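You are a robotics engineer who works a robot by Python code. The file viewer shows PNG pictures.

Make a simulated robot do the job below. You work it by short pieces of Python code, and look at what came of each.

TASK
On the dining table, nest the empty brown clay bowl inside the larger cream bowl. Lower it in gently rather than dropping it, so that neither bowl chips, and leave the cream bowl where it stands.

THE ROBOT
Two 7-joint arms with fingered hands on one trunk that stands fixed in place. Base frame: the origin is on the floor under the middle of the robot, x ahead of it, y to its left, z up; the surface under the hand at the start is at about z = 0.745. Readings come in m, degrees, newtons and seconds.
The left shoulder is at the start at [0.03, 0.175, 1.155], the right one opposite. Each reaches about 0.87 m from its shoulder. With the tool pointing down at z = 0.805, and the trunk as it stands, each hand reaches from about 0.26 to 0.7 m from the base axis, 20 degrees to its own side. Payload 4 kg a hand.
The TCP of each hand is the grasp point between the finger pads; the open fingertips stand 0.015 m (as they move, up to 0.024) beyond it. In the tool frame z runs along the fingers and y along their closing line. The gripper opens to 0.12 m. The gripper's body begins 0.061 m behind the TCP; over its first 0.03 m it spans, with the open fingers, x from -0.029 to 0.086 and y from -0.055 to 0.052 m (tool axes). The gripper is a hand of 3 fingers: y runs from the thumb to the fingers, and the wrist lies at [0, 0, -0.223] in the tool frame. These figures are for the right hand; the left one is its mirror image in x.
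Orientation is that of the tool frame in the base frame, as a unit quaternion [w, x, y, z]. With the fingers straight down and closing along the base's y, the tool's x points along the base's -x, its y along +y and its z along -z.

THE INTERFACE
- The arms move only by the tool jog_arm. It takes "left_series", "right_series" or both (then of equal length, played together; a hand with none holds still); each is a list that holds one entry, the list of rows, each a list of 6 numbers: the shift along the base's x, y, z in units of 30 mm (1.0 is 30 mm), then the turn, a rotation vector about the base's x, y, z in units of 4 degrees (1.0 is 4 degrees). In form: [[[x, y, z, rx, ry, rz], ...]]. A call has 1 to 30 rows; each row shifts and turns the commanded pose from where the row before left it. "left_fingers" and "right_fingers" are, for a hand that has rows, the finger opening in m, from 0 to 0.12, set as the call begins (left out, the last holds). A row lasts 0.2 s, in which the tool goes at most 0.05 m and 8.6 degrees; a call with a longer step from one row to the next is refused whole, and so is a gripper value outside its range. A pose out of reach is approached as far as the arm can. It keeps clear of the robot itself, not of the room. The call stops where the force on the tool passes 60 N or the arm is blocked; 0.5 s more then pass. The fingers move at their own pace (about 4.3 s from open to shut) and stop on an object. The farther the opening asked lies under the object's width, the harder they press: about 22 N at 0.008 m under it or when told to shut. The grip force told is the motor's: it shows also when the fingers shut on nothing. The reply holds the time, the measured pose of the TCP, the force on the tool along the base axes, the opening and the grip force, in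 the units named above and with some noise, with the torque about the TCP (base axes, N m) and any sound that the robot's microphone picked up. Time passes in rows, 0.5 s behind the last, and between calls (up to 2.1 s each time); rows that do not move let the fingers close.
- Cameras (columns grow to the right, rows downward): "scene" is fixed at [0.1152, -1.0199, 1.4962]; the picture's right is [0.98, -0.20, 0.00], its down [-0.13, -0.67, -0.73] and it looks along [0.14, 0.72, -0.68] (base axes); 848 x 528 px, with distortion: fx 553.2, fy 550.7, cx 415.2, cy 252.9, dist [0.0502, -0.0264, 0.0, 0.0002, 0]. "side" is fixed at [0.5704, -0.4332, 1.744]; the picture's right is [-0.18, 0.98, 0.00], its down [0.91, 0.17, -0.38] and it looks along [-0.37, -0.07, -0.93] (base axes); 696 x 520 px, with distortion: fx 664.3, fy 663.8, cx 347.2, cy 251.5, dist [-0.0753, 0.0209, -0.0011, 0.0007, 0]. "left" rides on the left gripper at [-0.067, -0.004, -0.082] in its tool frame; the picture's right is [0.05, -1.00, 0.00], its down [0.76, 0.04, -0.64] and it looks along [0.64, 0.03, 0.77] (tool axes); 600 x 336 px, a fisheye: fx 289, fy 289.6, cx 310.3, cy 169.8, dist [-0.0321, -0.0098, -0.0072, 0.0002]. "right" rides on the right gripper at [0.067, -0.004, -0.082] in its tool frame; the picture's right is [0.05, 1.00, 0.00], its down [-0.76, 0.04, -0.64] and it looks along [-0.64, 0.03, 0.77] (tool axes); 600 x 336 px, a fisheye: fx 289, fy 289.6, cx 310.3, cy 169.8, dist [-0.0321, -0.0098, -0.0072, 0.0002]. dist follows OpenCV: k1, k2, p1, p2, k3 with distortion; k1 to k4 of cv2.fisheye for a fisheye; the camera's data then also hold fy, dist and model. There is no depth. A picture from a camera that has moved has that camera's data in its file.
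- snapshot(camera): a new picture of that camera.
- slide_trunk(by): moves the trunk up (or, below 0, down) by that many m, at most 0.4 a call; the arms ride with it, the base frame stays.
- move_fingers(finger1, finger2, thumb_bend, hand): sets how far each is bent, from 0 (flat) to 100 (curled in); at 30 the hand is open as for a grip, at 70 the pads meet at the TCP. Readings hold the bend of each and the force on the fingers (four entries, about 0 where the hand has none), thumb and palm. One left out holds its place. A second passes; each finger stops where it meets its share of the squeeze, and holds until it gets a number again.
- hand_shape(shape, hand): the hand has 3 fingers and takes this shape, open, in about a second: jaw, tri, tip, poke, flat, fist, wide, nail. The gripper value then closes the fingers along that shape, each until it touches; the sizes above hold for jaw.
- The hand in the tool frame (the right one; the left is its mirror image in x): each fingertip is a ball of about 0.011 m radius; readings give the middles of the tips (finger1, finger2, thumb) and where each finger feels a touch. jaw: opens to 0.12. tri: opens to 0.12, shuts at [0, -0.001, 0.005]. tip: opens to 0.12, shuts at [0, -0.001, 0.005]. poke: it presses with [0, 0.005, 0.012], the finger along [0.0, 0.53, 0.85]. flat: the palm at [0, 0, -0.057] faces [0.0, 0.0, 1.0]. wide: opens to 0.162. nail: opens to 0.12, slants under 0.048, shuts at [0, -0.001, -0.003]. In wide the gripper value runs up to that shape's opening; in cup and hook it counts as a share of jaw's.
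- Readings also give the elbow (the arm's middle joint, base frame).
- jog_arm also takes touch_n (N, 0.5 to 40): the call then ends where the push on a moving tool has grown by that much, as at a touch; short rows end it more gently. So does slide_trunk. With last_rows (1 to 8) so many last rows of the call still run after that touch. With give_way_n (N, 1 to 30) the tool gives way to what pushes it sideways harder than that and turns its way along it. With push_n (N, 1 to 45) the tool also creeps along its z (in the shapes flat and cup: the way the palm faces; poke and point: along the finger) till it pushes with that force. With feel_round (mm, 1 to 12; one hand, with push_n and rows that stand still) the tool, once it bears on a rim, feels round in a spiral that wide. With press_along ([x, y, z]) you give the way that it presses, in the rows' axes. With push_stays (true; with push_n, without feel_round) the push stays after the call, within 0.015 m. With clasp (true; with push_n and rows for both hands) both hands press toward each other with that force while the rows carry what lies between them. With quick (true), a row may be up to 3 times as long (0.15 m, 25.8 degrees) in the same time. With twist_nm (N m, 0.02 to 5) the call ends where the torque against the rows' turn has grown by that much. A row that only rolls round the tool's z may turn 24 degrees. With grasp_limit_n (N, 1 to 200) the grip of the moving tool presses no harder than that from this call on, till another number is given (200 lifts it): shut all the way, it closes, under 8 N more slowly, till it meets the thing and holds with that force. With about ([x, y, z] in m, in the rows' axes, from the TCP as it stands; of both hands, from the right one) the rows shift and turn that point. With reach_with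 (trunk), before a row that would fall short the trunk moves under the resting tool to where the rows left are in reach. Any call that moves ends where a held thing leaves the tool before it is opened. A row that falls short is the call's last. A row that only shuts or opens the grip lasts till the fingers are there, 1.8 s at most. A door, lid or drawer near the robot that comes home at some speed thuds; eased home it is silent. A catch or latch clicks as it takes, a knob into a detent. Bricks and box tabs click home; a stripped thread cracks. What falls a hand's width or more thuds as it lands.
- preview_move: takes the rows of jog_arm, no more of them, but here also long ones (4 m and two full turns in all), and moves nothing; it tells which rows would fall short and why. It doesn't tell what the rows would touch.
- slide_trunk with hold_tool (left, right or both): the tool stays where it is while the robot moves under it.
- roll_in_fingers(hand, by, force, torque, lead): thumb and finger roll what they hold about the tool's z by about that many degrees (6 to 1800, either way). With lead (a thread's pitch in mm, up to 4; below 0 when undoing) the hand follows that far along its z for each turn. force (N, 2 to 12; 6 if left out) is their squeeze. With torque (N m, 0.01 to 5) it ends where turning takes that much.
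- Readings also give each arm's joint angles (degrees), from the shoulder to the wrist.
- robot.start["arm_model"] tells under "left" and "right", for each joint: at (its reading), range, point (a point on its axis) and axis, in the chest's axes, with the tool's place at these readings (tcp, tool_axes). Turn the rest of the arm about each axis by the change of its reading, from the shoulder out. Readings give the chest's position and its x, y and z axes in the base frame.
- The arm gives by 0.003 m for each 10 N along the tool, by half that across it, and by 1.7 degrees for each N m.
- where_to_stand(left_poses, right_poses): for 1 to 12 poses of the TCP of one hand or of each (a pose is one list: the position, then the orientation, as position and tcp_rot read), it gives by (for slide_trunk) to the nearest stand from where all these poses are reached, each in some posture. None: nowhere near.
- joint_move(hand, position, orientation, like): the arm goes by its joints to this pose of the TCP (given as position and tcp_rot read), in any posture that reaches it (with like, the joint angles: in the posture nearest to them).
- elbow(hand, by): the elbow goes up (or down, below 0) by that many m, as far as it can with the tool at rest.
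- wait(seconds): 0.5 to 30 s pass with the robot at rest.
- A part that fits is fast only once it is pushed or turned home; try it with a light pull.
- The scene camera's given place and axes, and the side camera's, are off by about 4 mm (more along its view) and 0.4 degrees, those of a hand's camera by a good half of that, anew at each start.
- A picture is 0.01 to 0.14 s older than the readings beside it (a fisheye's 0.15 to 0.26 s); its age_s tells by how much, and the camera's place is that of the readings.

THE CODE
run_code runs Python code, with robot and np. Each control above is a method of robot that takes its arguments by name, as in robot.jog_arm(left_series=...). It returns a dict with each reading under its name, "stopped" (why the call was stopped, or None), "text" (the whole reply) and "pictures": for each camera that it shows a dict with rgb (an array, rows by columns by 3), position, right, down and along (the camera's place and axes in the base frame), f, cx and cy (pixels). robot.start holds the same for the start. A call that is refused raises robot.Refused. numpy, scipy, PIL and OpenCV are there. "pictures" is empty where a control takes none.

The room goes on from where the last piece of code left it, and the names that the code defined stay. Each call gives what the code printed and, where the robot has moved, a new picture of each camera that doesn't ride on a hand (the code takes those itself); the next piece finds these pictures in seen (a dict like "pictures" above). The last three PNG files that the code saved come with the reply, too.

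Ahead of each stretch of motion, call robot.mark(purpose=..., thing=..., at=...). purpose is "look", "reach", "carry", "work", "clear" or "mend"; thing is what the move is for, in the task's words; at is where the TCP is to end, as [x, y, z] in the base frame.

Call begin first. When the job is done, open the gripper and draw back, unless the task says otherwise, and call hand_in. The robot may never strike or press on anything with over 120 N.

Request:
begin()

```text
The code runs in /workdir/runs/start0.
t: 0.0
left_position: [0.4433, -0.0638, 1.0906]
left_tcp_rot: [0.001, 0.0, 1.0, 0.0]
left_ft_force: [-0.2, 0.4, 0.0]
left_moment: [0.0, 0.0, 0.0]
left_finger_gap: 0.1201
left_gripper_force: 0.0
left_shape: jaw
left_bend: [30.0, 30.0, 30.0]
left_finger forces: [0.0, 0.0, 0.1, 0.0, 0.0, 0.0]
left_fingertips: [[-0.0158, 0.0713, 0.0045], [0.0156, 0.0706, 0.0058], [-0.0004, -0.072, 0.003]]
left_joint angles: [-43.2, 39.8, -13.5, 90.5, -9.5, 61.6, 127.3]
left_elbow: [0.214, 0.1073, 1.4277]
right_position: [0.1531, -0.5424, 1.0585]
right_tcp_rot: [0.001, -0.001, 1.0, -0.001]
right_ft_force: [1.0, -0.4, 0.6]
right_moment: [0.01, -0.01, -0.01]
right_finger_gap: 0.1198
right_gripper_force: 0.0
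right_shape: jaw
right_bend: [30.0, 30.0, 30.0]
right_finger forces: [0.1, 0.0, 0.0, 0.0, 0.1, 0.1]
right_fingertips: [[0.0149, 0.0705, 0.0052], [-0.0145, 0.0698, 0.005], [0.0001, -0.0714, 0.0024]]
right_joint angles: [52.6, -1.2, -15.2, 114.6, -10.4, 48.4, -152.1]
right_elbow: [0.0377, -0.3137, 1.4586]
trunk travel left (down, up): [-0.217, 0.323]
chest position: [0.0004, 0.0002, 1.1546]
chest axes: [[1.0, 0.0, -0.0003], [0.0, 1.0, 0.0], [0.0003, 0.0, 1.0]]
at 0 s; pictures: scene, side
```

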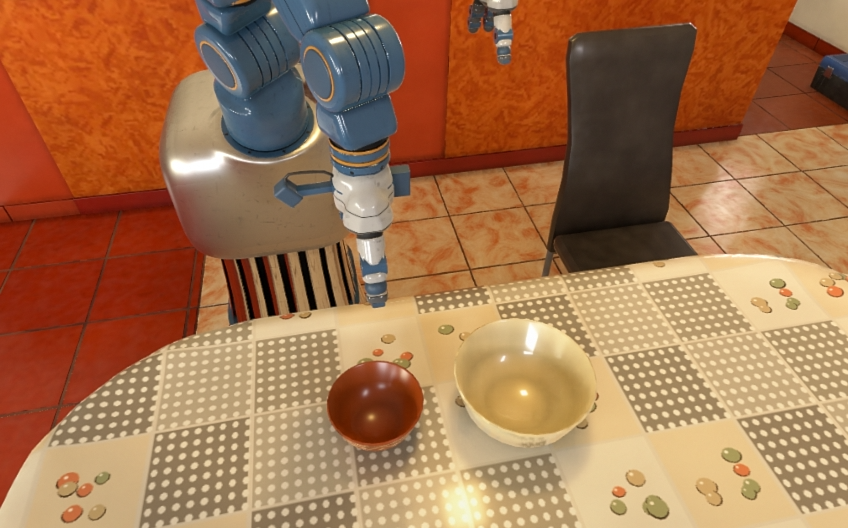

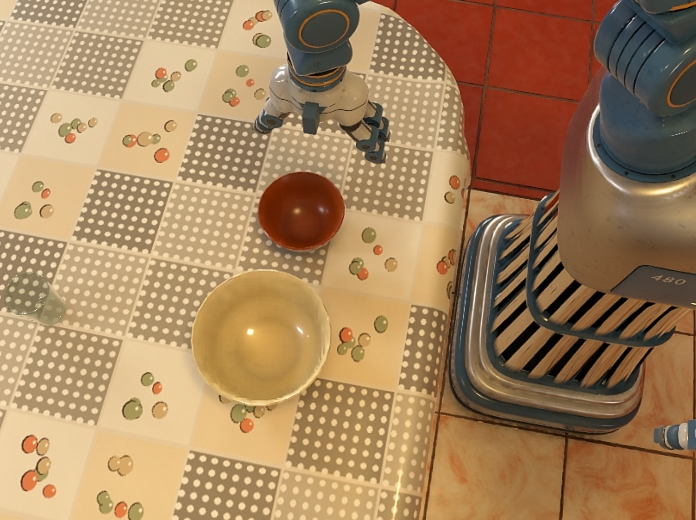

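```python
from PIL import Image
import cv2
print(robot.start.keys())
P={}
for c in ['scene','side','right']:
    r=robot.snapshot(camera=c)
    p=r['pictures'][c]; P[c]=p
    print(c,{k:v for k,v in p.items() if k!='rgb'})
Image.fromarray(P['scene']['rgb']).crop((300,290,630,480)).resize((1320,760),Image.LANCZOS).save('a.png')
Image.fromarray(P['side']['rgb']).crop((170,150,390,420)).resize((880,1080),Image.LANCZOS).save('b.png')
Image.fromarray(P['right']['rgb']).resize((1200,672),Image.LANCZOS).save('c.png')
print(robot.start['arm_model']['right'])
```

```text
dict_keys(['stopped', 'text', 't', 'left_position', 'left_tcp_rot', 'left_ft_force', 'left_moment', 'left_finger_gap', 'left_gripper_force', 'left_shape', 'left_bend', 'left_finger forces', 'left_fingertips', 'left_joint angles', 'left_elbow', 'right_position', 'right_tcp_rot', 'right_ft_force', 'right_moment', 'right_finger_gap', 'right_gripper_force', 'right_shape', 'right_bend', 'right_finger forces', 'right_fingertips', 'right_joint angles', 'right_elbow', 'trunk travel left (down, up)', 'chest position', 'chest axes', 'pictures', 'arm_model'])
scene {'position': array([ 0.1152, -1.0199,  1.4962]), 'right': array([ 0.9806, -0.1959,  0.    ]), 'down': array([-0.133 , -0.6657, -0.7342]), 'along': array([ 0.1438,  0.72  , -0.6789]), 'f': 553.2, 'cx': 415.2, 'cy': 252.9, 'fy': 550.7, 'dist': array([ 0.0502, -0.0264,  0.    ,  0.0002,  0.    ]), 'model': 'radial', 'age_s': 0.055}
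side {'position': array([ 0.5704, -0.4332,  1.744 ]), 'right': array([-0.1842,  0.9829,  0.    ]), 'down': array([ 0.911 ,  0.1707, -0.3755]), 'along': array([-0.3691, -0.0692, -0.9268]), 'f': 664.3, 'cx': 347.2, 'cy': 251.5, 'fy': 663.8, 'dist': array([-0.0753,  0.0209, -0.0011,  0.0007,  0.    ]), 'model': 'radial', 'age_s': 0.038}
right {'position': array([ 0.0852, -0.5463,  1.1405]), 'right': array([-5.390e-02,  9.985e-01,  9.000e-04]), 'down': array([0.7641, 0.0407, 0.6438]), 'along': array([ 0.6428,  0.0354, -0.7652]), 'f': 289.0, 'cx': 310.3, 'cy': 169.8, 'fy': 289.6, 'dist': array([-0.0321, -0.0098, -0.0072,  0.0002]), 'model': 'fisheye', 'age_s': 0.198}
{'at': [52.56, -1.22, -15.18, 114.56, -10.41, 48.41, -152.11], 'range': [[-129.0, 129.0], [-84.0, 118.0], [-147.0, 147.0], [2.0, 147.0], [-164.0, 164.0], [-115.0, 115.0], [-172.0, 172.0]], 'point': [[0.0297, -0.1201, -0.1501], [0.0297, -0.1749, 0.0002], [0.0284, -0.2076, 0.0946], [0.039, -0.3153, 0.304], [0.0786, -0.4041, 0.2652], [0.1517, -0.5422, 0.1266], [0.1517, -0.5422, 0.0566]], 'axis': [[0.0002, 0.3429, -0.9394], [0.794, 0.571, 0.2086], [-0.0132, -0.3269, 0.945], [0.9254, 0.354, 0.1354], [0.35, -0.6611, -0.6637], [0.8839, 0.4677, 0.0002], [0.0002, -0.0001, -1.0]], 'slides': [False, False, False, False, False, False, False], 'tcp': [0.1517, -0.5422, -0.096], 'tool_axes': [[-1.0, 0.0001, -0.0002], [0.0001, 1.0, -0.0001], [0.0002, -0.0001, -1.0]]}
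at 0 s; pictures: a.png, b.png, c.png
```

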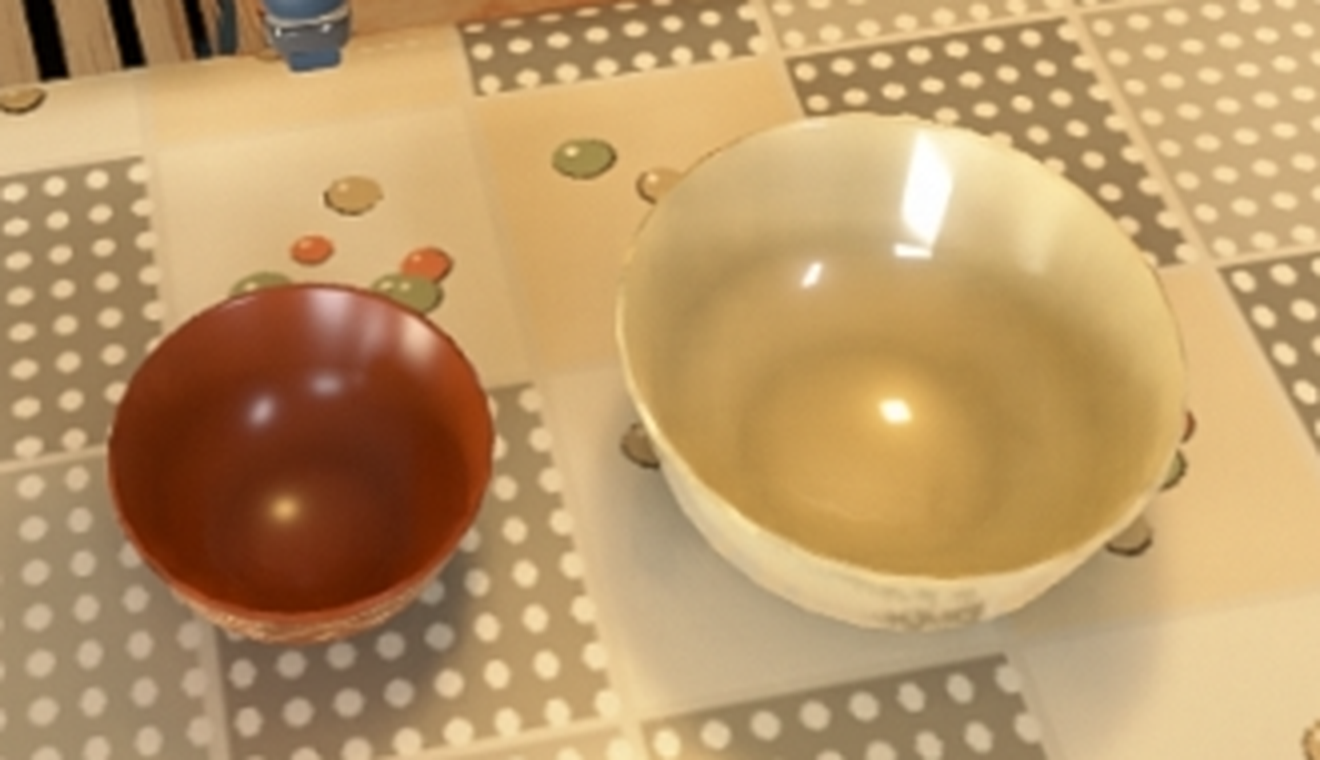

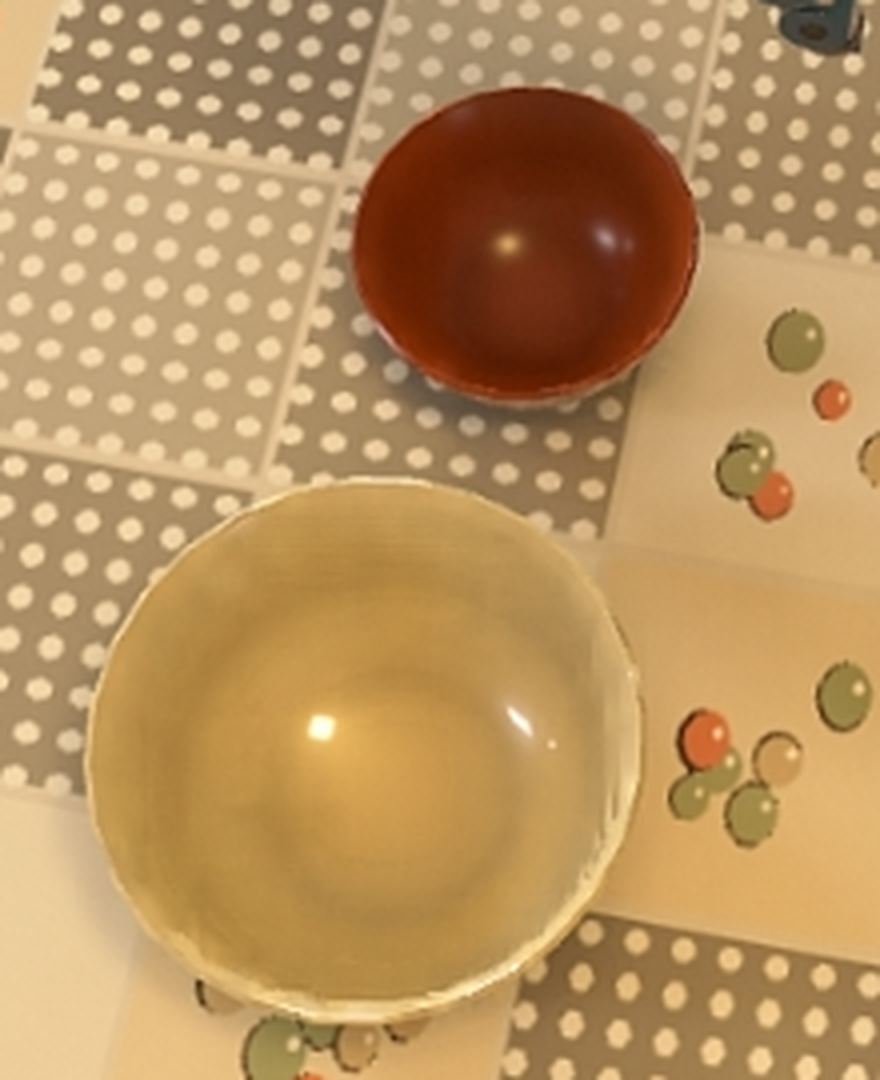

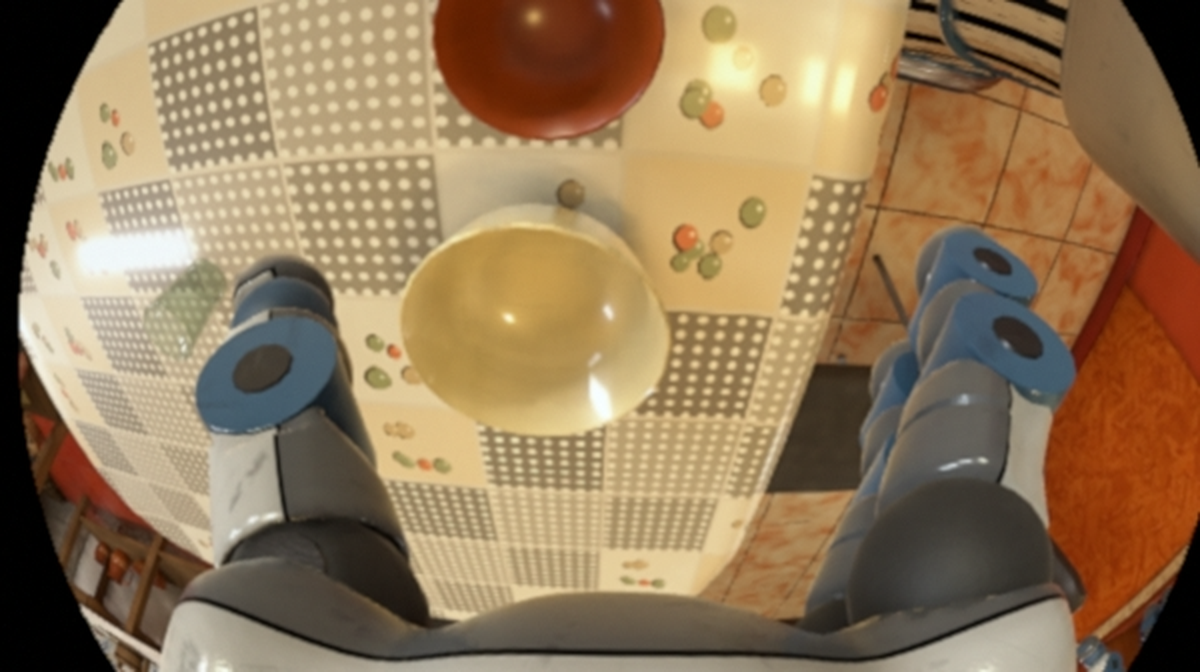

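```python
from scipy.optimize import least_squares
from scipy.spatial.transform import Rotation as Rot
def K(p): return np.array([[p['f'],0,p['cx']],[0,p['fy'],p['cy']],[0,0,1.]])
def Rm(p): return np.array([p['right'],p['down'],p['along']])
def proj(p,X):
    X=np.atleast_2d(X); c=(X-p['position'])@Rm(p).T
    if p['model']=='fisheye':
        u,_=cv2.fisheye.projectPoints(c.reshape(-1,1,3),np.zeros(3),np.zeros(3),K(p),np.array(p['dist'],float))
    else:
        u,_=cv2.projectPoints(c.reshape(-1,1,3),np.zeros(3),np.zeros(3),K(p),np.array(p['dist'],float))
    return u.reshape(-1,2)
def ray(p,uv):
    uv=np.array(uv,float).reshape(-1,1,2)
    if p['model']=='fisheye': n=cv2.fisheye.undistortPoints(uv,K(p),np.array(p['dist'],float))
    else: n=cv2.undistortPoints(uv,K(p),np.array(p['dist'],float))
    n=n.reshape(-1,2); d=np.c_[n,np.ones(len(n))]@Rm(p)
    return d/np.linalg.norm(d,axis=1)[:,None]
def onz(p,uv,z):
    d=ray(p,uv); t=(z-p['position'][2])/d[:,2]
    return p['position']+d*t[:,None]
def cr(pts,o,s): return (np.array(pts,float)+0.5)/s-0.5+np.array(o)
brown={'scene':cr([(108,455),(125,390),(170,332),(235,294),(310,283),(380,293),(440,330),(480,385),(495,440),(480,505),(440,562),(380,600),(300,617),(230,608),(170,575),(125,520)],(300,290),4),
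'side':cr([(352,245),(368,185),(410,130),(470,95),(540,86),(610,103),(665,150),(695,210),(699,255),(680,315),(635,365),(580,393),(520,400),(460,388),(405,355),(366,300)],(170,150),4),
'right':cr([(434,35),(447,80),(490,122),(550,139),(605,125),(648,85),(665,35)],(0,0),2)}
cream={'scene':cr([(616,310),(632,240),(680,175),(760,130),(860,112),(960,128),(1060,175),(1140,250),(1182,340),(1185,420),(1160,490),(1100,543),(1020,575),(930,584),(830,565),(740,522),(670,455),(630,385)],(300,290),4),
'side':cr([(86,760),(100,670),(150,585),(230,518),(310,484),(380,477),(460,492),(550,540),(610,620),(642,710),(638,800),(600,890),(535,965),(450,1010),(360,1024),(270,1005),(180,960),(115,880)],(170,150),4),
'right':cr([(401,320),(420,268),(470,232),(530,221),(590,238),(645,280),(670,335),(655,385),(610,422),(550,436),(490,426),(430,385)],(0,0),2)}
def fit(obs,x0):
    def res(x):
        o=[]
        for c,uv in obs.items():
            q=onz(P[c],uv,x[2]); o+=list(np.hypot(q[:,0]-x[0],q[:,1]-x[1])-x[3])
        return np.array(o)
    s=least_squares(res,x0); return s.x,np.std(s.fun)
for nm,o in (('brown',brown),('cream',cream)):
    print(nm,fit(o,[.2,-.55,.8,.08]))
    for pr in (('scene','side'),('scene','right'),('side','right')):
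        print('  ',pr,fit({k:o[k] for k in pr},[.2,-.55,.8,.08]))
def tri(obs):
    A=np.zeros((3,3));b=np.zeros(3)
    for p,uv in obs:
        d=ray(p,uv)[0];M=np.eye(3)-np.outer(d,d);A+=M;b+=M@p['position']
    X=np.linalg.solve(A,b)
    return X,[np.round(proj(p,X)[0]-np.ravel(uv),1) for p,uv in obs]
# table marks
print(tri([(P['scene'],cr([(427,265)],(300,290),4)),(P['side'],cr([(771,496)],(170,150),4)),(P['right'],cr([(711,114)],(0,0),2))]))
print(tri([(P['scene'],cr([(584,158)],(300,290),4)),(P['side'],cr([(845,696)],(170,150),4)),(P['right'],cr([(752,212)],(0,0),2))]))
```

```text
brown (array([ 0.14345213, -0.58466609,  0.81353251,  0.06666199]), np.float64(0.0017594666395503015))
   ('scene', 'side') (array([ 0.14468326, -0.58530631,  0.81575335,  0.06709214]), np.float64(0.000616585506792133))
   ('scene', 'right') (array([ 0.14353795, -0.58341942,  0.81196757,  0.06644666]), np.float64(0.0019273168315519062))
   ('side', 'right') (array([ 0.14040411, -0.58619759,  0.80640332,  0.0676841 ]), np.float64(0.0009278398587151714))
cream (array([ 0.35535254, -0.59516798,  0.83398853,  0.09865224]), np.float64(0.0029126567595753904))
   ('scene', 'side') (array([ 0.35658831, -0.59661371,  0.83972166,  0.0985514 ]), np.float64(0.0007584947721104924))
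   ('scene', 'right') (array([ 0.35768775, -0.59231815,  0.83003114,  0.09935287]), np.float64(0.002937046411299747))
   ('side', 'right') (array([ 0.35430993, -0.59712499,  0.82972411,  0.09880518]), np.float64(0.001556664529013352))
(array([ 0.20703811, -0.47585373,  0.75146201]), [array([-1.2,  1.5]), array([ 0.5, -0.5]), array([0.4, 2.4])])
(array([ 0.28330797, -0.43336313,  0.75063494]), [array([-1.4,  1.7]), array([ 0.4, -0.2]), array([0.5, 2.3])])
at 0 s; pictures: none, as the robot has not moved
```

```python
def avg(c,n=6):
    ps=[robot.snapshot(camera=c)['pictures'][c] for _ in range(n)]
    p=dict(ps[-1]); p['rgb']=np.mean([q['rgb'] for q in ps],0).astype(np.uint8); return p
P['left']=avg('left')
Image.fromarray(P['left']['rgb']).resize((1500,840),Image.LANCZOS).save('a.png')
P['side']=avg('side');P['scene']=avg('scene');P['right']=avg('right')
Image.fromarray(P['side']['rgb']).crop((240,50,410,180)).resize((1190,910),Image.LANCZOS).save('b.png')
Image.fromarray(P['scene']['rgb']).crop((270,150,430,320)).resize((960,1020),Image.LANCZOS).save('c.png')
print(proj(P['left'],[[.144,-.585,.8],[.356,-.596,.8]]))
print(onz(P['side'],[(50,310)],.747))
```

```text
[[540.56732498 176.96575342]
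 [573.37627064  98.21651945]]
[[ 0.35916761 -0.95315664  0.747     ]]
at 0 s; pictures: a.png, b.png, c.png
```

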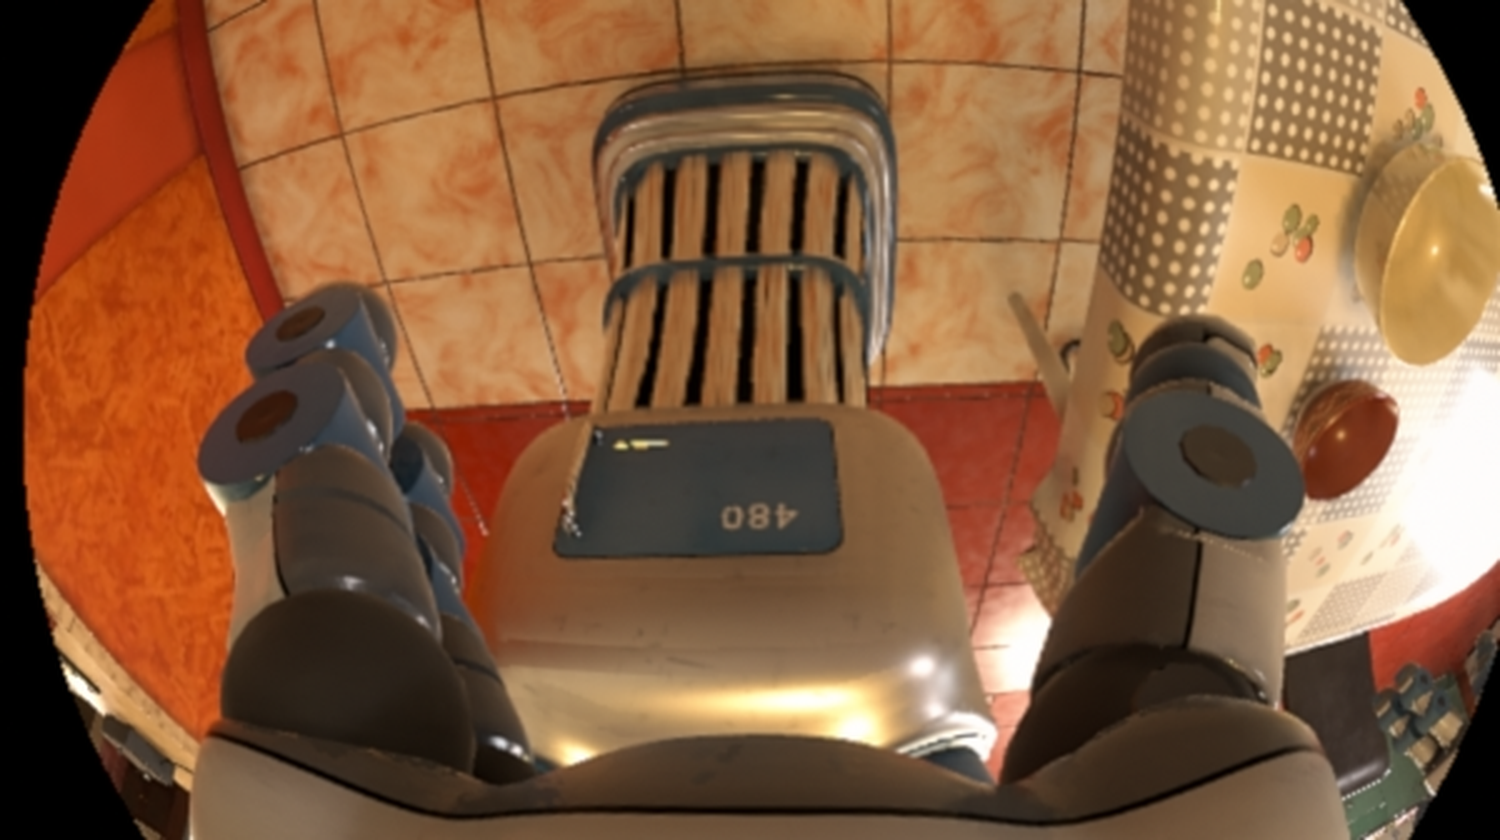

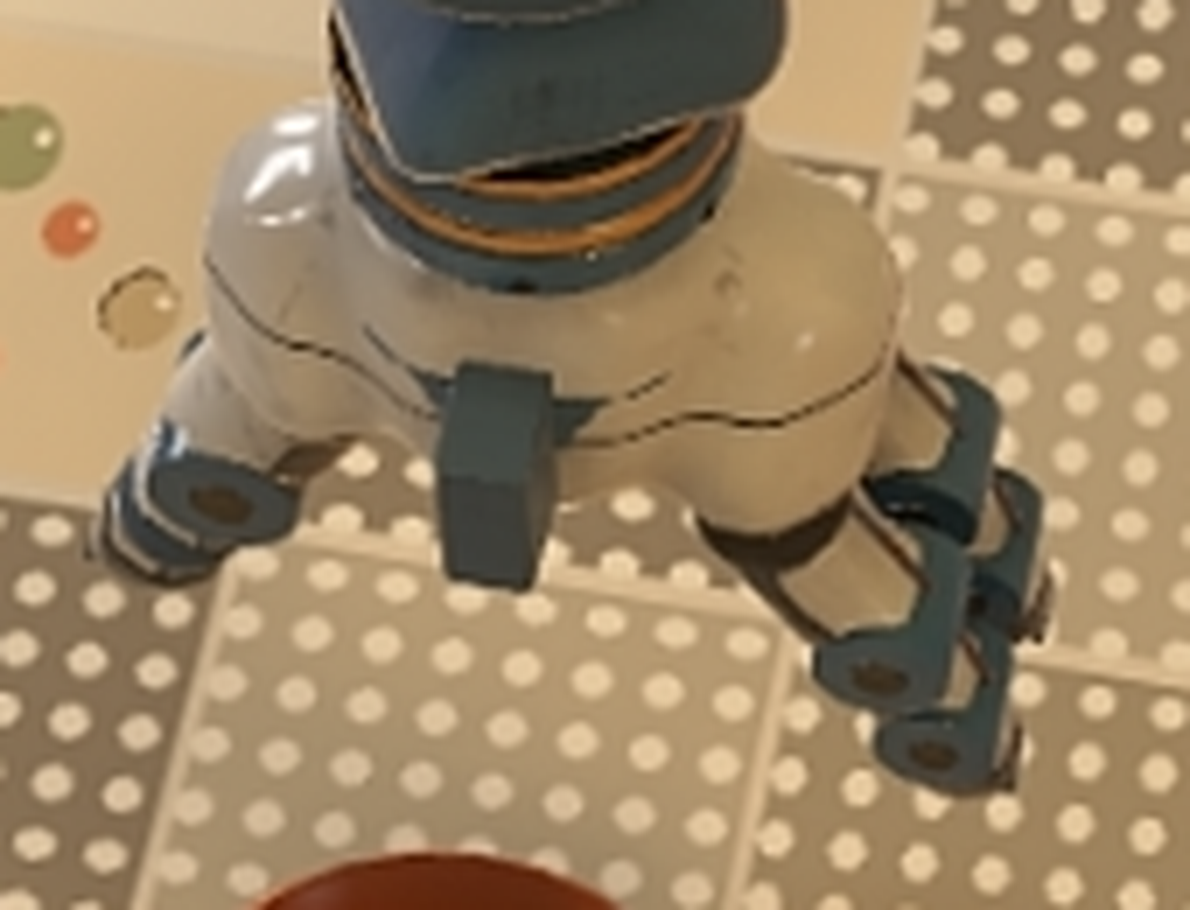

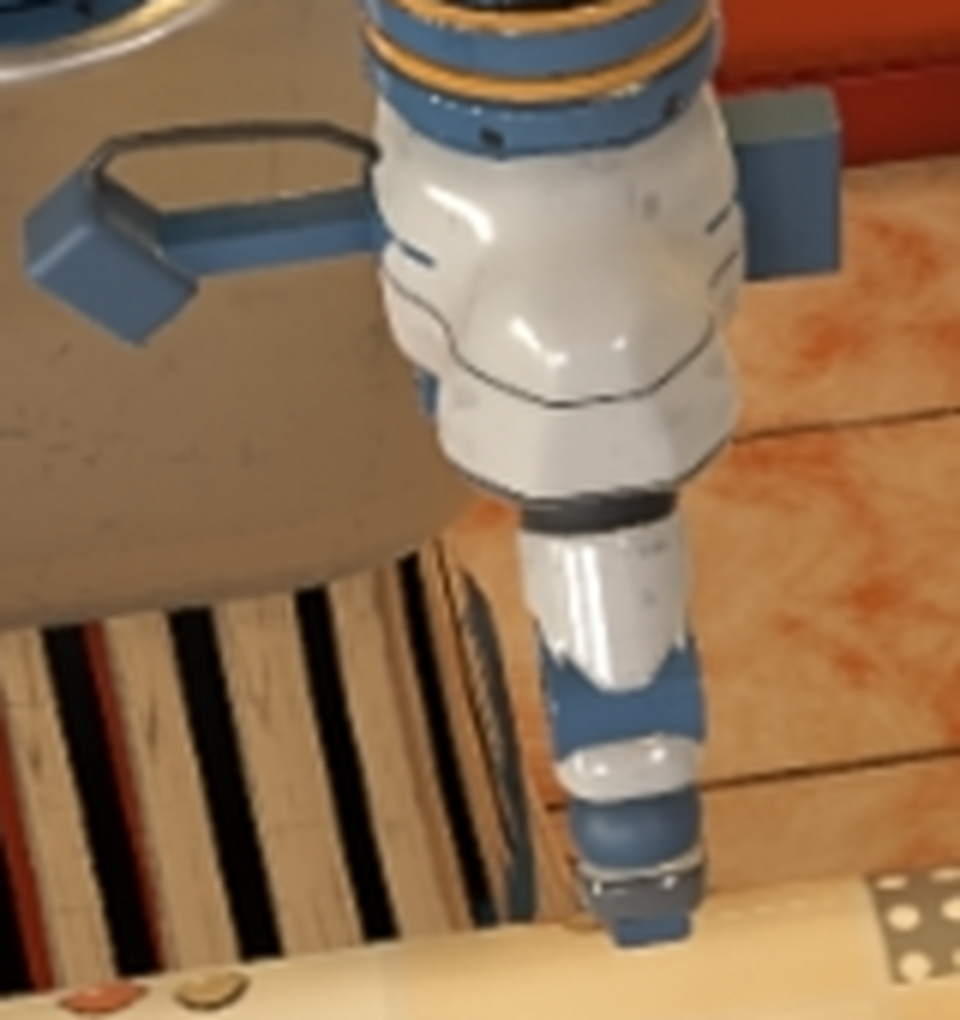

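```python
im=Image.fromarray(P['left']['rgb'])
im.crop((505,140,575,210)).resize((980,980),Image.BICUBIC).save('a.png')
im.crop((525,45,600,155)).resize((750,1100),Image.BICUBIC).save('b.png')
a=P['side']['rgb'][160:415,180:360].astype(np.uint8)
lab=cv2.cvtColor(a,cv2.COLOR_RGB2LAB); lab[...,0]=cv2.createCLAHE(6,(4,4)).apply(lab[...,0])
Image.fromarray(cv2.cvtColor(lab,cv2.COLOR_LAB2RGB)).resize((720,1020),Image.BICUBIC).save('c.png')
def env(p,uv,c,zs):
    return [round(float(np.min(np.hypot(*(onz(p,uv,z)[:,:2]-c).T))),4) for z in zs]
zs=np.arange(.75,.83,.01);print(zs)
print(env(P['scene'],cr([(175,592),(215,628),(260,642),(310,646),(360,634),(410,606),(440,570)],(300,290),4),np.array([.1447,-.5853]),zs))
print(env(P['scene'],cr([(665,472),(715,545),(790,598),(900,630),(990,622),(1060,583),(1120,535)],(300,290),4),np.array([.3566,-.5966]),zs))
```

```text
[0.75 0.76 0.77 0.78 0.79 0.8  0.81 0.82]
[0.0426, 0.0478, 0.0528, 0.0569, 0.0602, 0.0637, 0.0676, 0.0714]
[0.0648, 0.0703, 0.0758, 0.0813, 0.0856, 0.0888, 0.0922, 0.0959]
at 0 s; pictures: a.png, b.png, c.png
```

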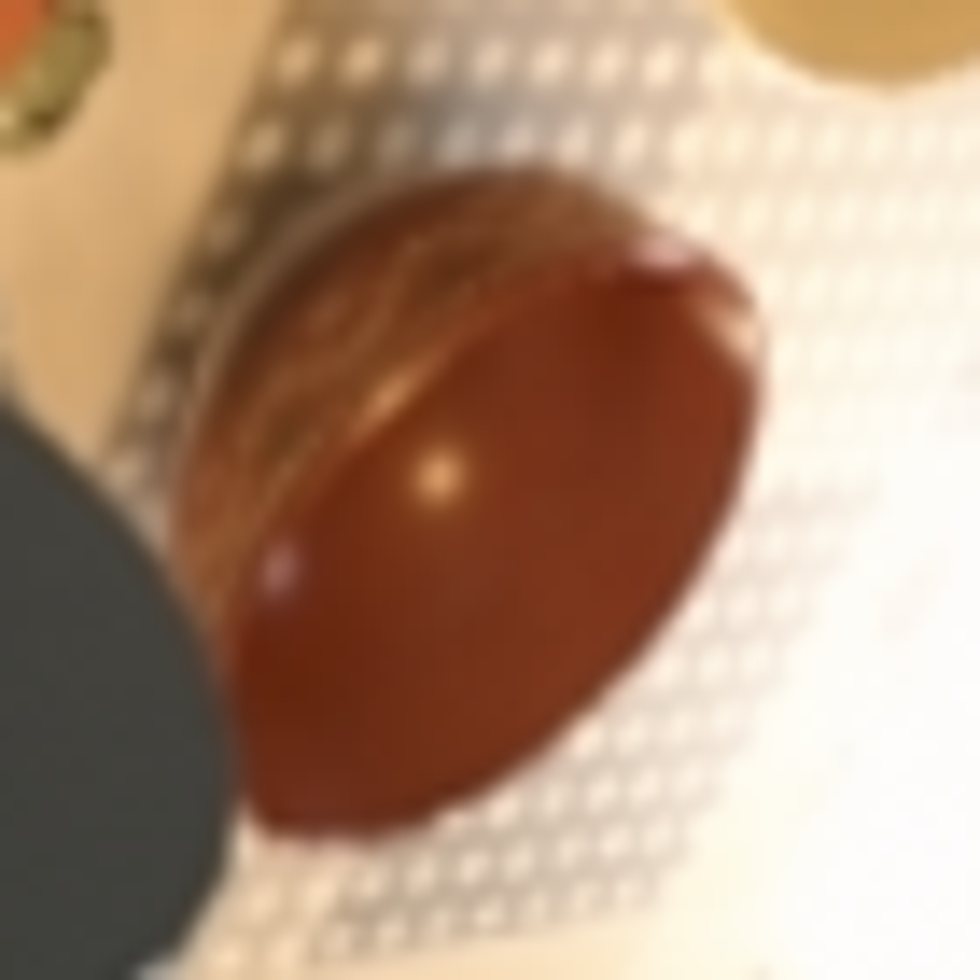

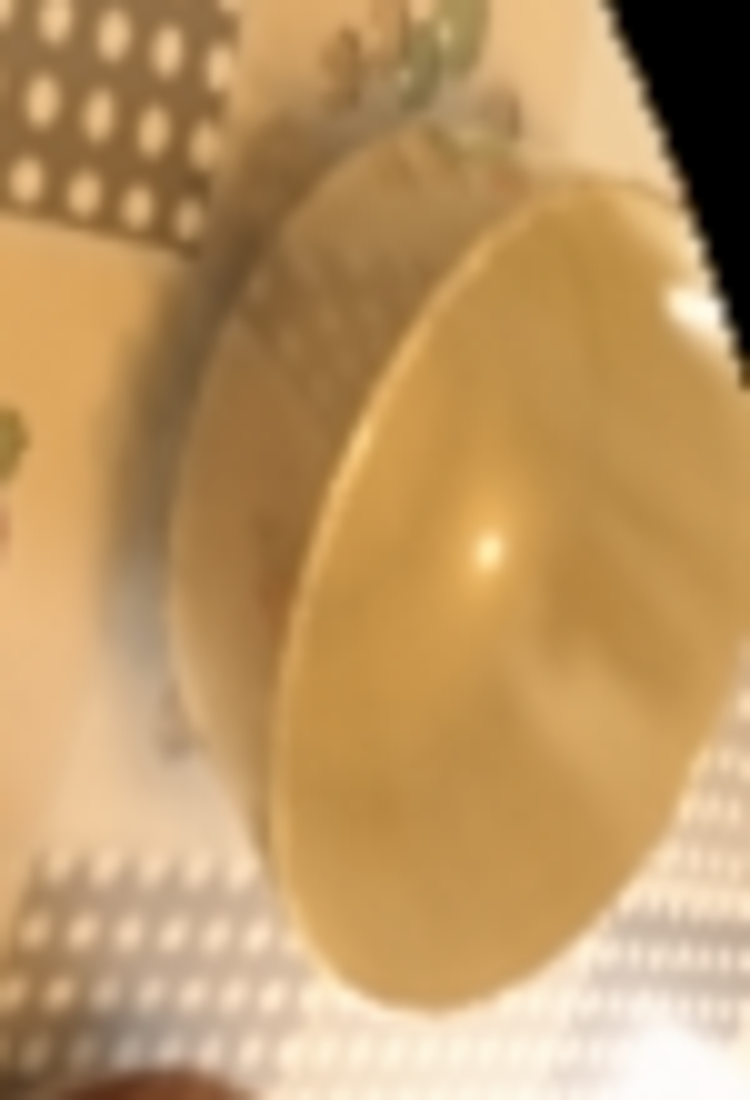

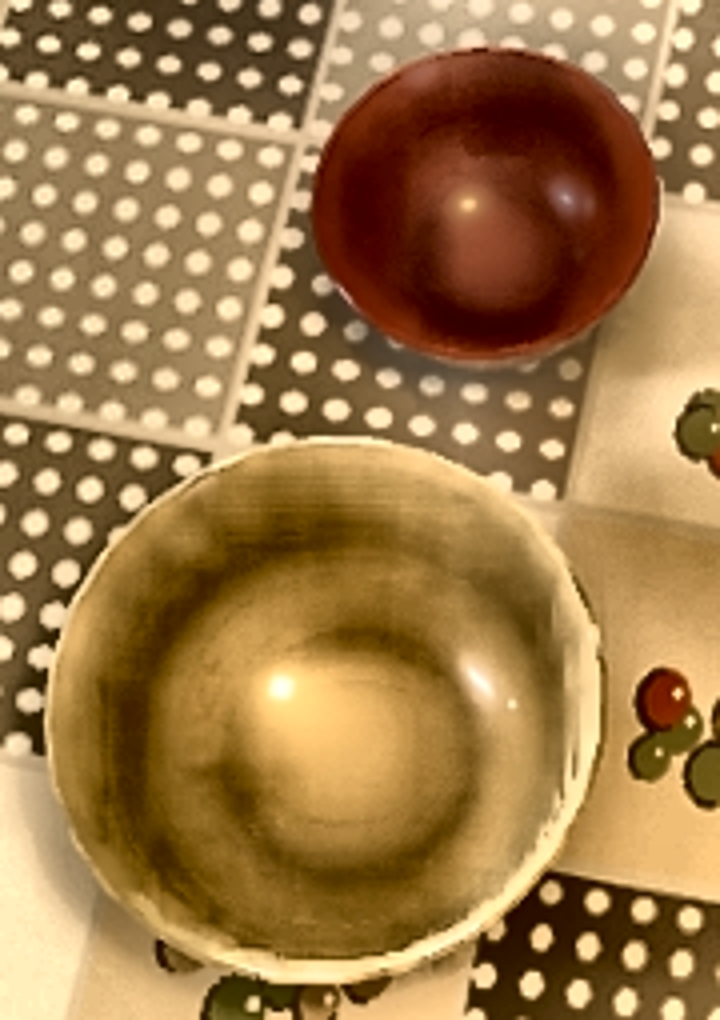

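```python
def q2R(q): return Rot.from_quat([q[1],q[2],q[3],q[0]])
def R2q(R): x,y,z,w=R.as_quat(); return [w,x,y,z]
R0=q2R([0,0,1,0])
yaw=-45
def ori(tilt): return Rot.from_euler('z',yaw,degrees=True)*Rot.from_euler('x',tilt,degrees=True)*R0
u=np.array([np.sin(np.radians(yaw)),-np.cos(np.radians(yaw)),0])
Rg=ori(14); print(Rg.as_matrix().T,u)
Bc=np.array([.1435,-.585,0]);Cc=np.array([.356,-.596,0])
G=Bc+u*.0605+[0,0,.797]
zt=Rg.apply([0,0,1])
pre=G-zt*.055
last=robot.start
def rows(p1,R1,n,ctrl=None,fr=None):
    p0=np.array(last['right_position']);Ra=q2R(last['right_tcp_rot'])
    if fr is not None: p0,Ra=fr
    t=np.linspace(0,1,n+1); s=(1-np.cos(np.pi*t))/2
    cp=[p0]+([] if ctrl is None else [np.array(c) for c in ctrl])+[np.array(p1)]
    from math import comb
    m=len(cp)-1
    pts=sum(comb(m,i)*((1-s)**(m-i)*s**i)[:,None]*cp[i] for i in range(m+1))
    rv=np.zeros(3) if R1 is None else np.degrees((R1*Ra.inv()).as_rotvec())
    return np.c_[np.diff(pts,axis=0)/.03,np.diff(s)[:,None]*rv/4].tolist()
r1=rows(pre,Rg,15,[pre-zt*.07])
Pl=Cc+u*.052+[0,0,.807]
ext=[list((G-pre)/.03)+[0,0,0],[0,0,4,0,0,0],list((Pl-G)/.03)+[0,0,0],[0,0,-4,0,0,0]]
print(robot.preview_move(right_series=[r1+ext])['text'])
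def show(r):
    print(r['stopped'],r['t'])
    for k,v in r.items():
        if k.startswith('right') or 'sound' in k: print(' ',k,v)
```

```text
[[-0.70710678  0.70710678  0.        ]
 [ 0.68610269  0.68610269  0.2419219 ]
 [ 0.17106461  0.17106461 -0.97029573]] [-0.70710678 -0.70710678  0.        ]
every row is in reach
right fingertips at the last pose, as now bent (base frame): [[0.356, -0.573, 0.819], [0.378, -0.594, 0.819], [0.269, -0.681, 0.787]]
at 0 s; pictures: scene, side
```

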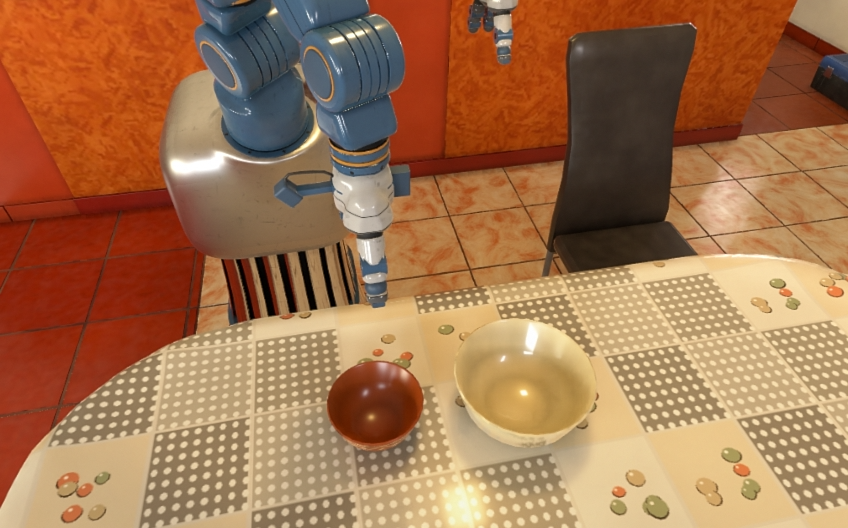

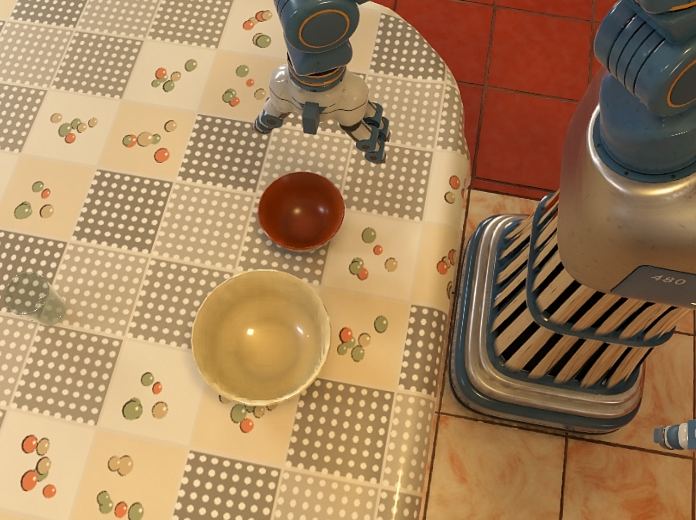

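```python
robot.mark(purpose='reach',thing='brown clay bowl',at=G.tolist())
last=robot.jog_arm(right_series=[r1],right_fingers=0.036); show(last)
P['r1']=avg('right',4)
def circ(c,r,z,n=72):
    a=np.linspace(0,2*np.pi,n,endpoint=False);return np.c_[c[0]+r*np.cos(a),c[1]+r*np.sin(a),np.full(n,z)]
def draw(p,sets,fn,s=2.5,crop=None):
    im=cv2.resize(p['rgb'],None,fx=s,fy=s,interpolation=cv2.INTER_CUBIC)
    for X,col in sets:
        for q in proj(p,X):
            cv2.circle(im,tuple(int(round(v)) for v in (q+.5)*s-.5),1,col,-1)
    if crop: im=im[int(crop[1]*s):int(crop[3]*s),int(crop[0]*s):int(crop[2]*s)]
    Image.fromarray(im).save(fn)
def tips(r): return np.array(r['right_position'])+q2R(r['right_tcp_rot']).apply(r['right_fingertips'])
draw(P['r1'],[(circ(Bc,.067,.813),(0,255,0)),(circ(Cc,.0986,.836),(0,0,255)),(tips(last),(255,255,0))],'a.png')
```

```text
None 3.5
  right_position [0.091, -0.6386, 0.85]
  right_tcp_rot [0.044, 0.379, 0.917, 0.114]
  right_ft_force [0.7, -1.1, -0.4]
  right_moment [0.02, 0.0, 0.01]
  right_finger_gap 0.0349
  right_gripper_force 0.0
  right_shape jaw
  right_bend [58.0, 58.0, 58.0]
  right_finger forces [0.0, 0.0, 0.0, 0.1, 0.0, 0.0]
  right_fingertips [[0.0148, 0.0281, 0.0055], [-0.0154, 0.0278, 0.005], [-0.0003, -0.0301, 0.0034]]
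  right_joint angles [76.2, 38.8, -16.6, 88.2, 27.4, 47.2, -152.8]
  right_elbow [0.0749, -0.4782, 1.2985]
  right joints allow a turn about the tool's z of [350.0, -80.0]
at 3 s; pictures: scene, side, a.png
```

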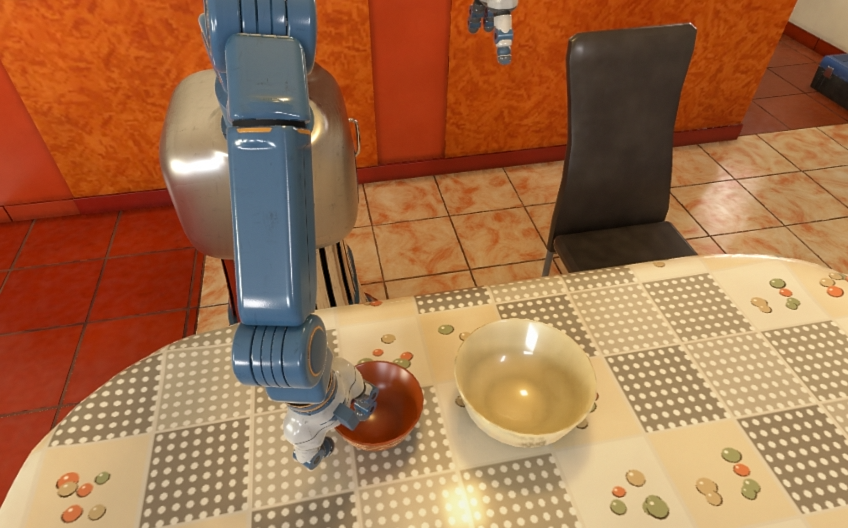

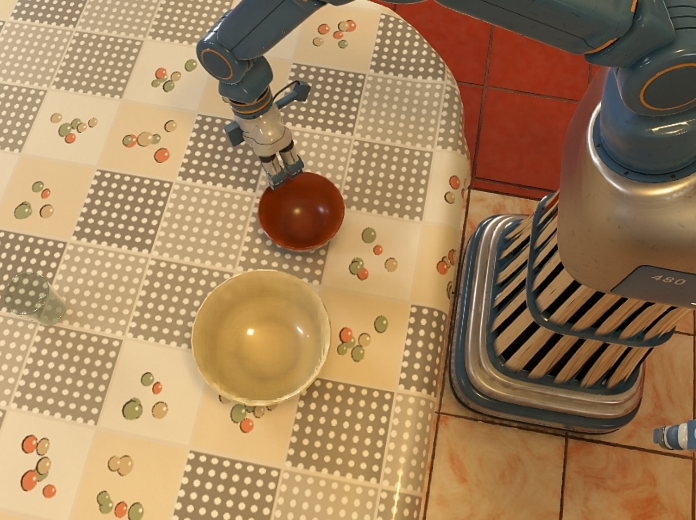

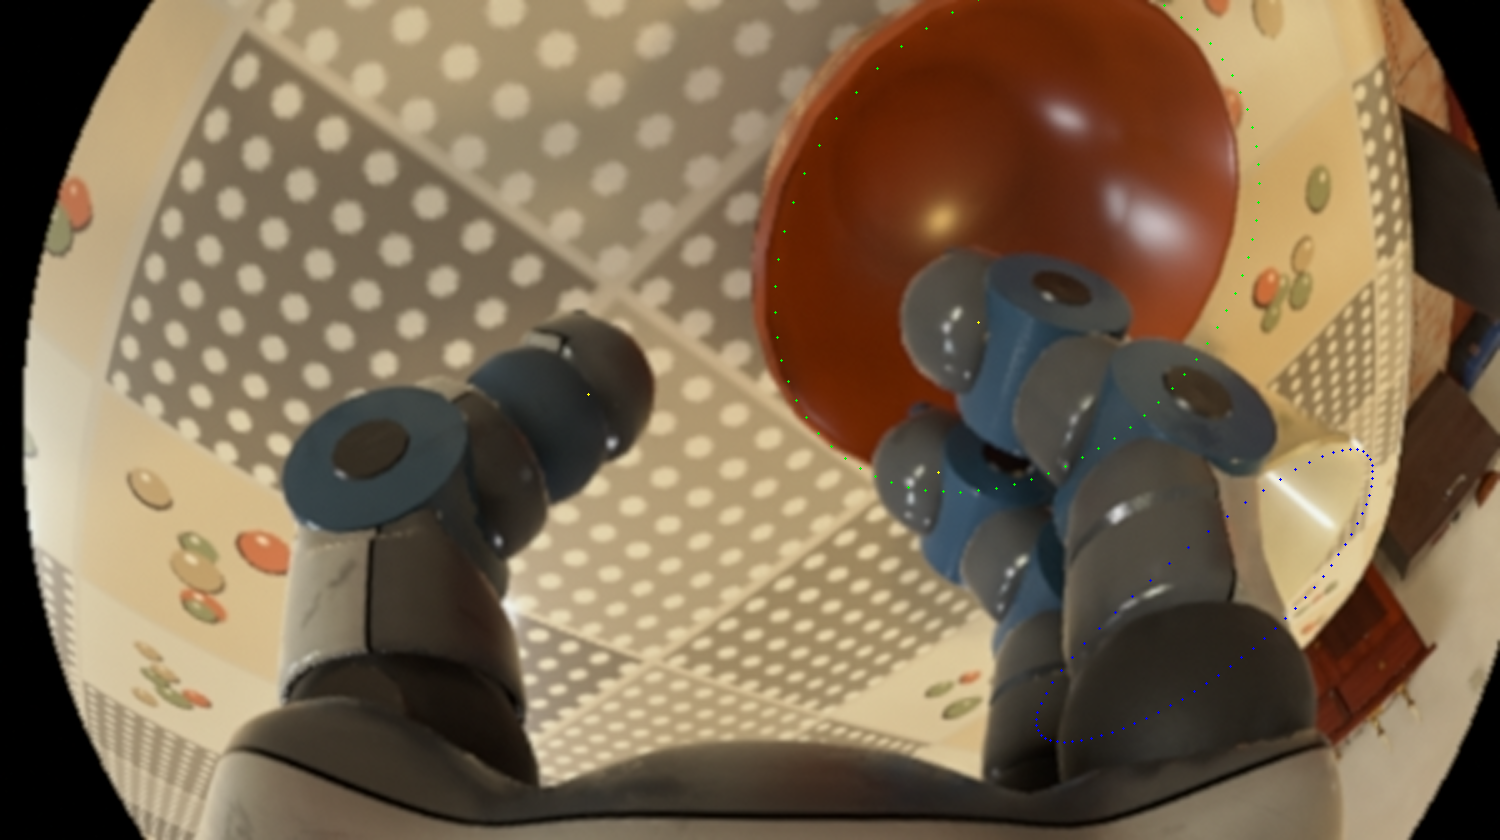

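```python
brown['r1']=cr([(905,0),(850,48),(795,120),(765,190),(752,280),(762,360),(795,420),(850,463),(1195,330),(1225,260),(1239,180),(1230,110),(1200,45),(1155,0)],(0,0),2.5)
print(fit(brown,[.14,-.58,.81,.067]))
for pr in (('right','r1'),('side','r1'),('scene','r1'),('side','right','r1')):
    print(pr,fit({k:brown[k] for k in pr},[.14,-.58,.81,.067]))
def toolpt(p,r,uv,x):
    R=q2R(r['right_tcp_rot']);o=R.inv().apply(p['position']-np.array(r['right_position']));d=R.inv().apply(ray(p,uv))
    return o+d*((x-o[0])/d[:,0])[:,None]
np.set_printoptions(precision=4,suppress=True)
print('thumb knuckle',toolpt(P['r1'],last,cr([(370,447),(283,480),(467,430)],(0,0),2.5),.012))
print('thumb tip',toolpt(P['r1'],last,cr([(655,385),(580,311),(520,345),(470,380),(440,380)],(0,0),2.5),0))
print('thumb base',toolpt(P['r1'],last,cr([(283,700),(527,700)],(0,0),2.5),0.003))
print('finger knuckles',toolpt(P['r1'],last,cr([(1062,287),(1197,392)],(0,0),2.5),.026))
print('open thumb',toolpt(P['right'],robot.start,cr([(262,367)],(0,0),2),.012))
print('open fingers',toolpt(P['right'],robot.start,cr([(992,261),(1017,337)],(0,0),2),.026))
Image.fromarray(seen['scene']['rgb']).crop((270,340,440,480)).resize((1190,980),Image.LANCZOS).save('a.png')
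```

```text
(array([ 0.14176563, -0.58509255,  0.80920907,  0.0673864 ]), np.float64(0.0026036241780987286))
('right', 'r1') (array([ 0.14032118, -0.58606078,  0.80725034,  0.06760565]), np.float64(0.0009896169867322686))
('side', 'r1') (array([ 0.14078512, -0.58678869,  0.80734773,  0.06784083]), np.float64(0.0006299925927893557))
('scene', 'r1') (array([ 0.1428194 , -0.58355883,  0.80711125,  0.06812749]), np.float64(0.0031464431976476795))
('side', 'right', 'r1') (array([ 0.14059125, -0.58633791,  0.80711195,  0.0677068 ]), np.float64(0.0008951324089547405))
thumb knuckle [[ 0.012  -0.0523 -0.0243]
 [ 0.012  -0.0631 -0.0314]
 [ 0.012  -0.0397 -0.0202]]
thumb tip [[ 0.     -0.0198  0.0059]
 [ 0.     -0.0368  0.0274]
 [ 0.     -0.0451  0.016 ]
 [ 0.     -0.051   0.0056]
 [ 0.     -0.0566  0.0054]]
thumb base [[ 0.003  -0.0555 -0.0566]
 [ 0.003  -0.0262 -0.0507]]
finger knuckles [[ 0.026   0.0362 -0.0021]
 [ 0.026   0.0471 -0.0242]]
open thumb [[ 0.012  -0.0574 -0.0254]]
open fingers [[ 0.026   0.0662 -0.0058]
 [ 0.026   0.0576 -0.028 ]]
at 3 s; pictures: a.png
```

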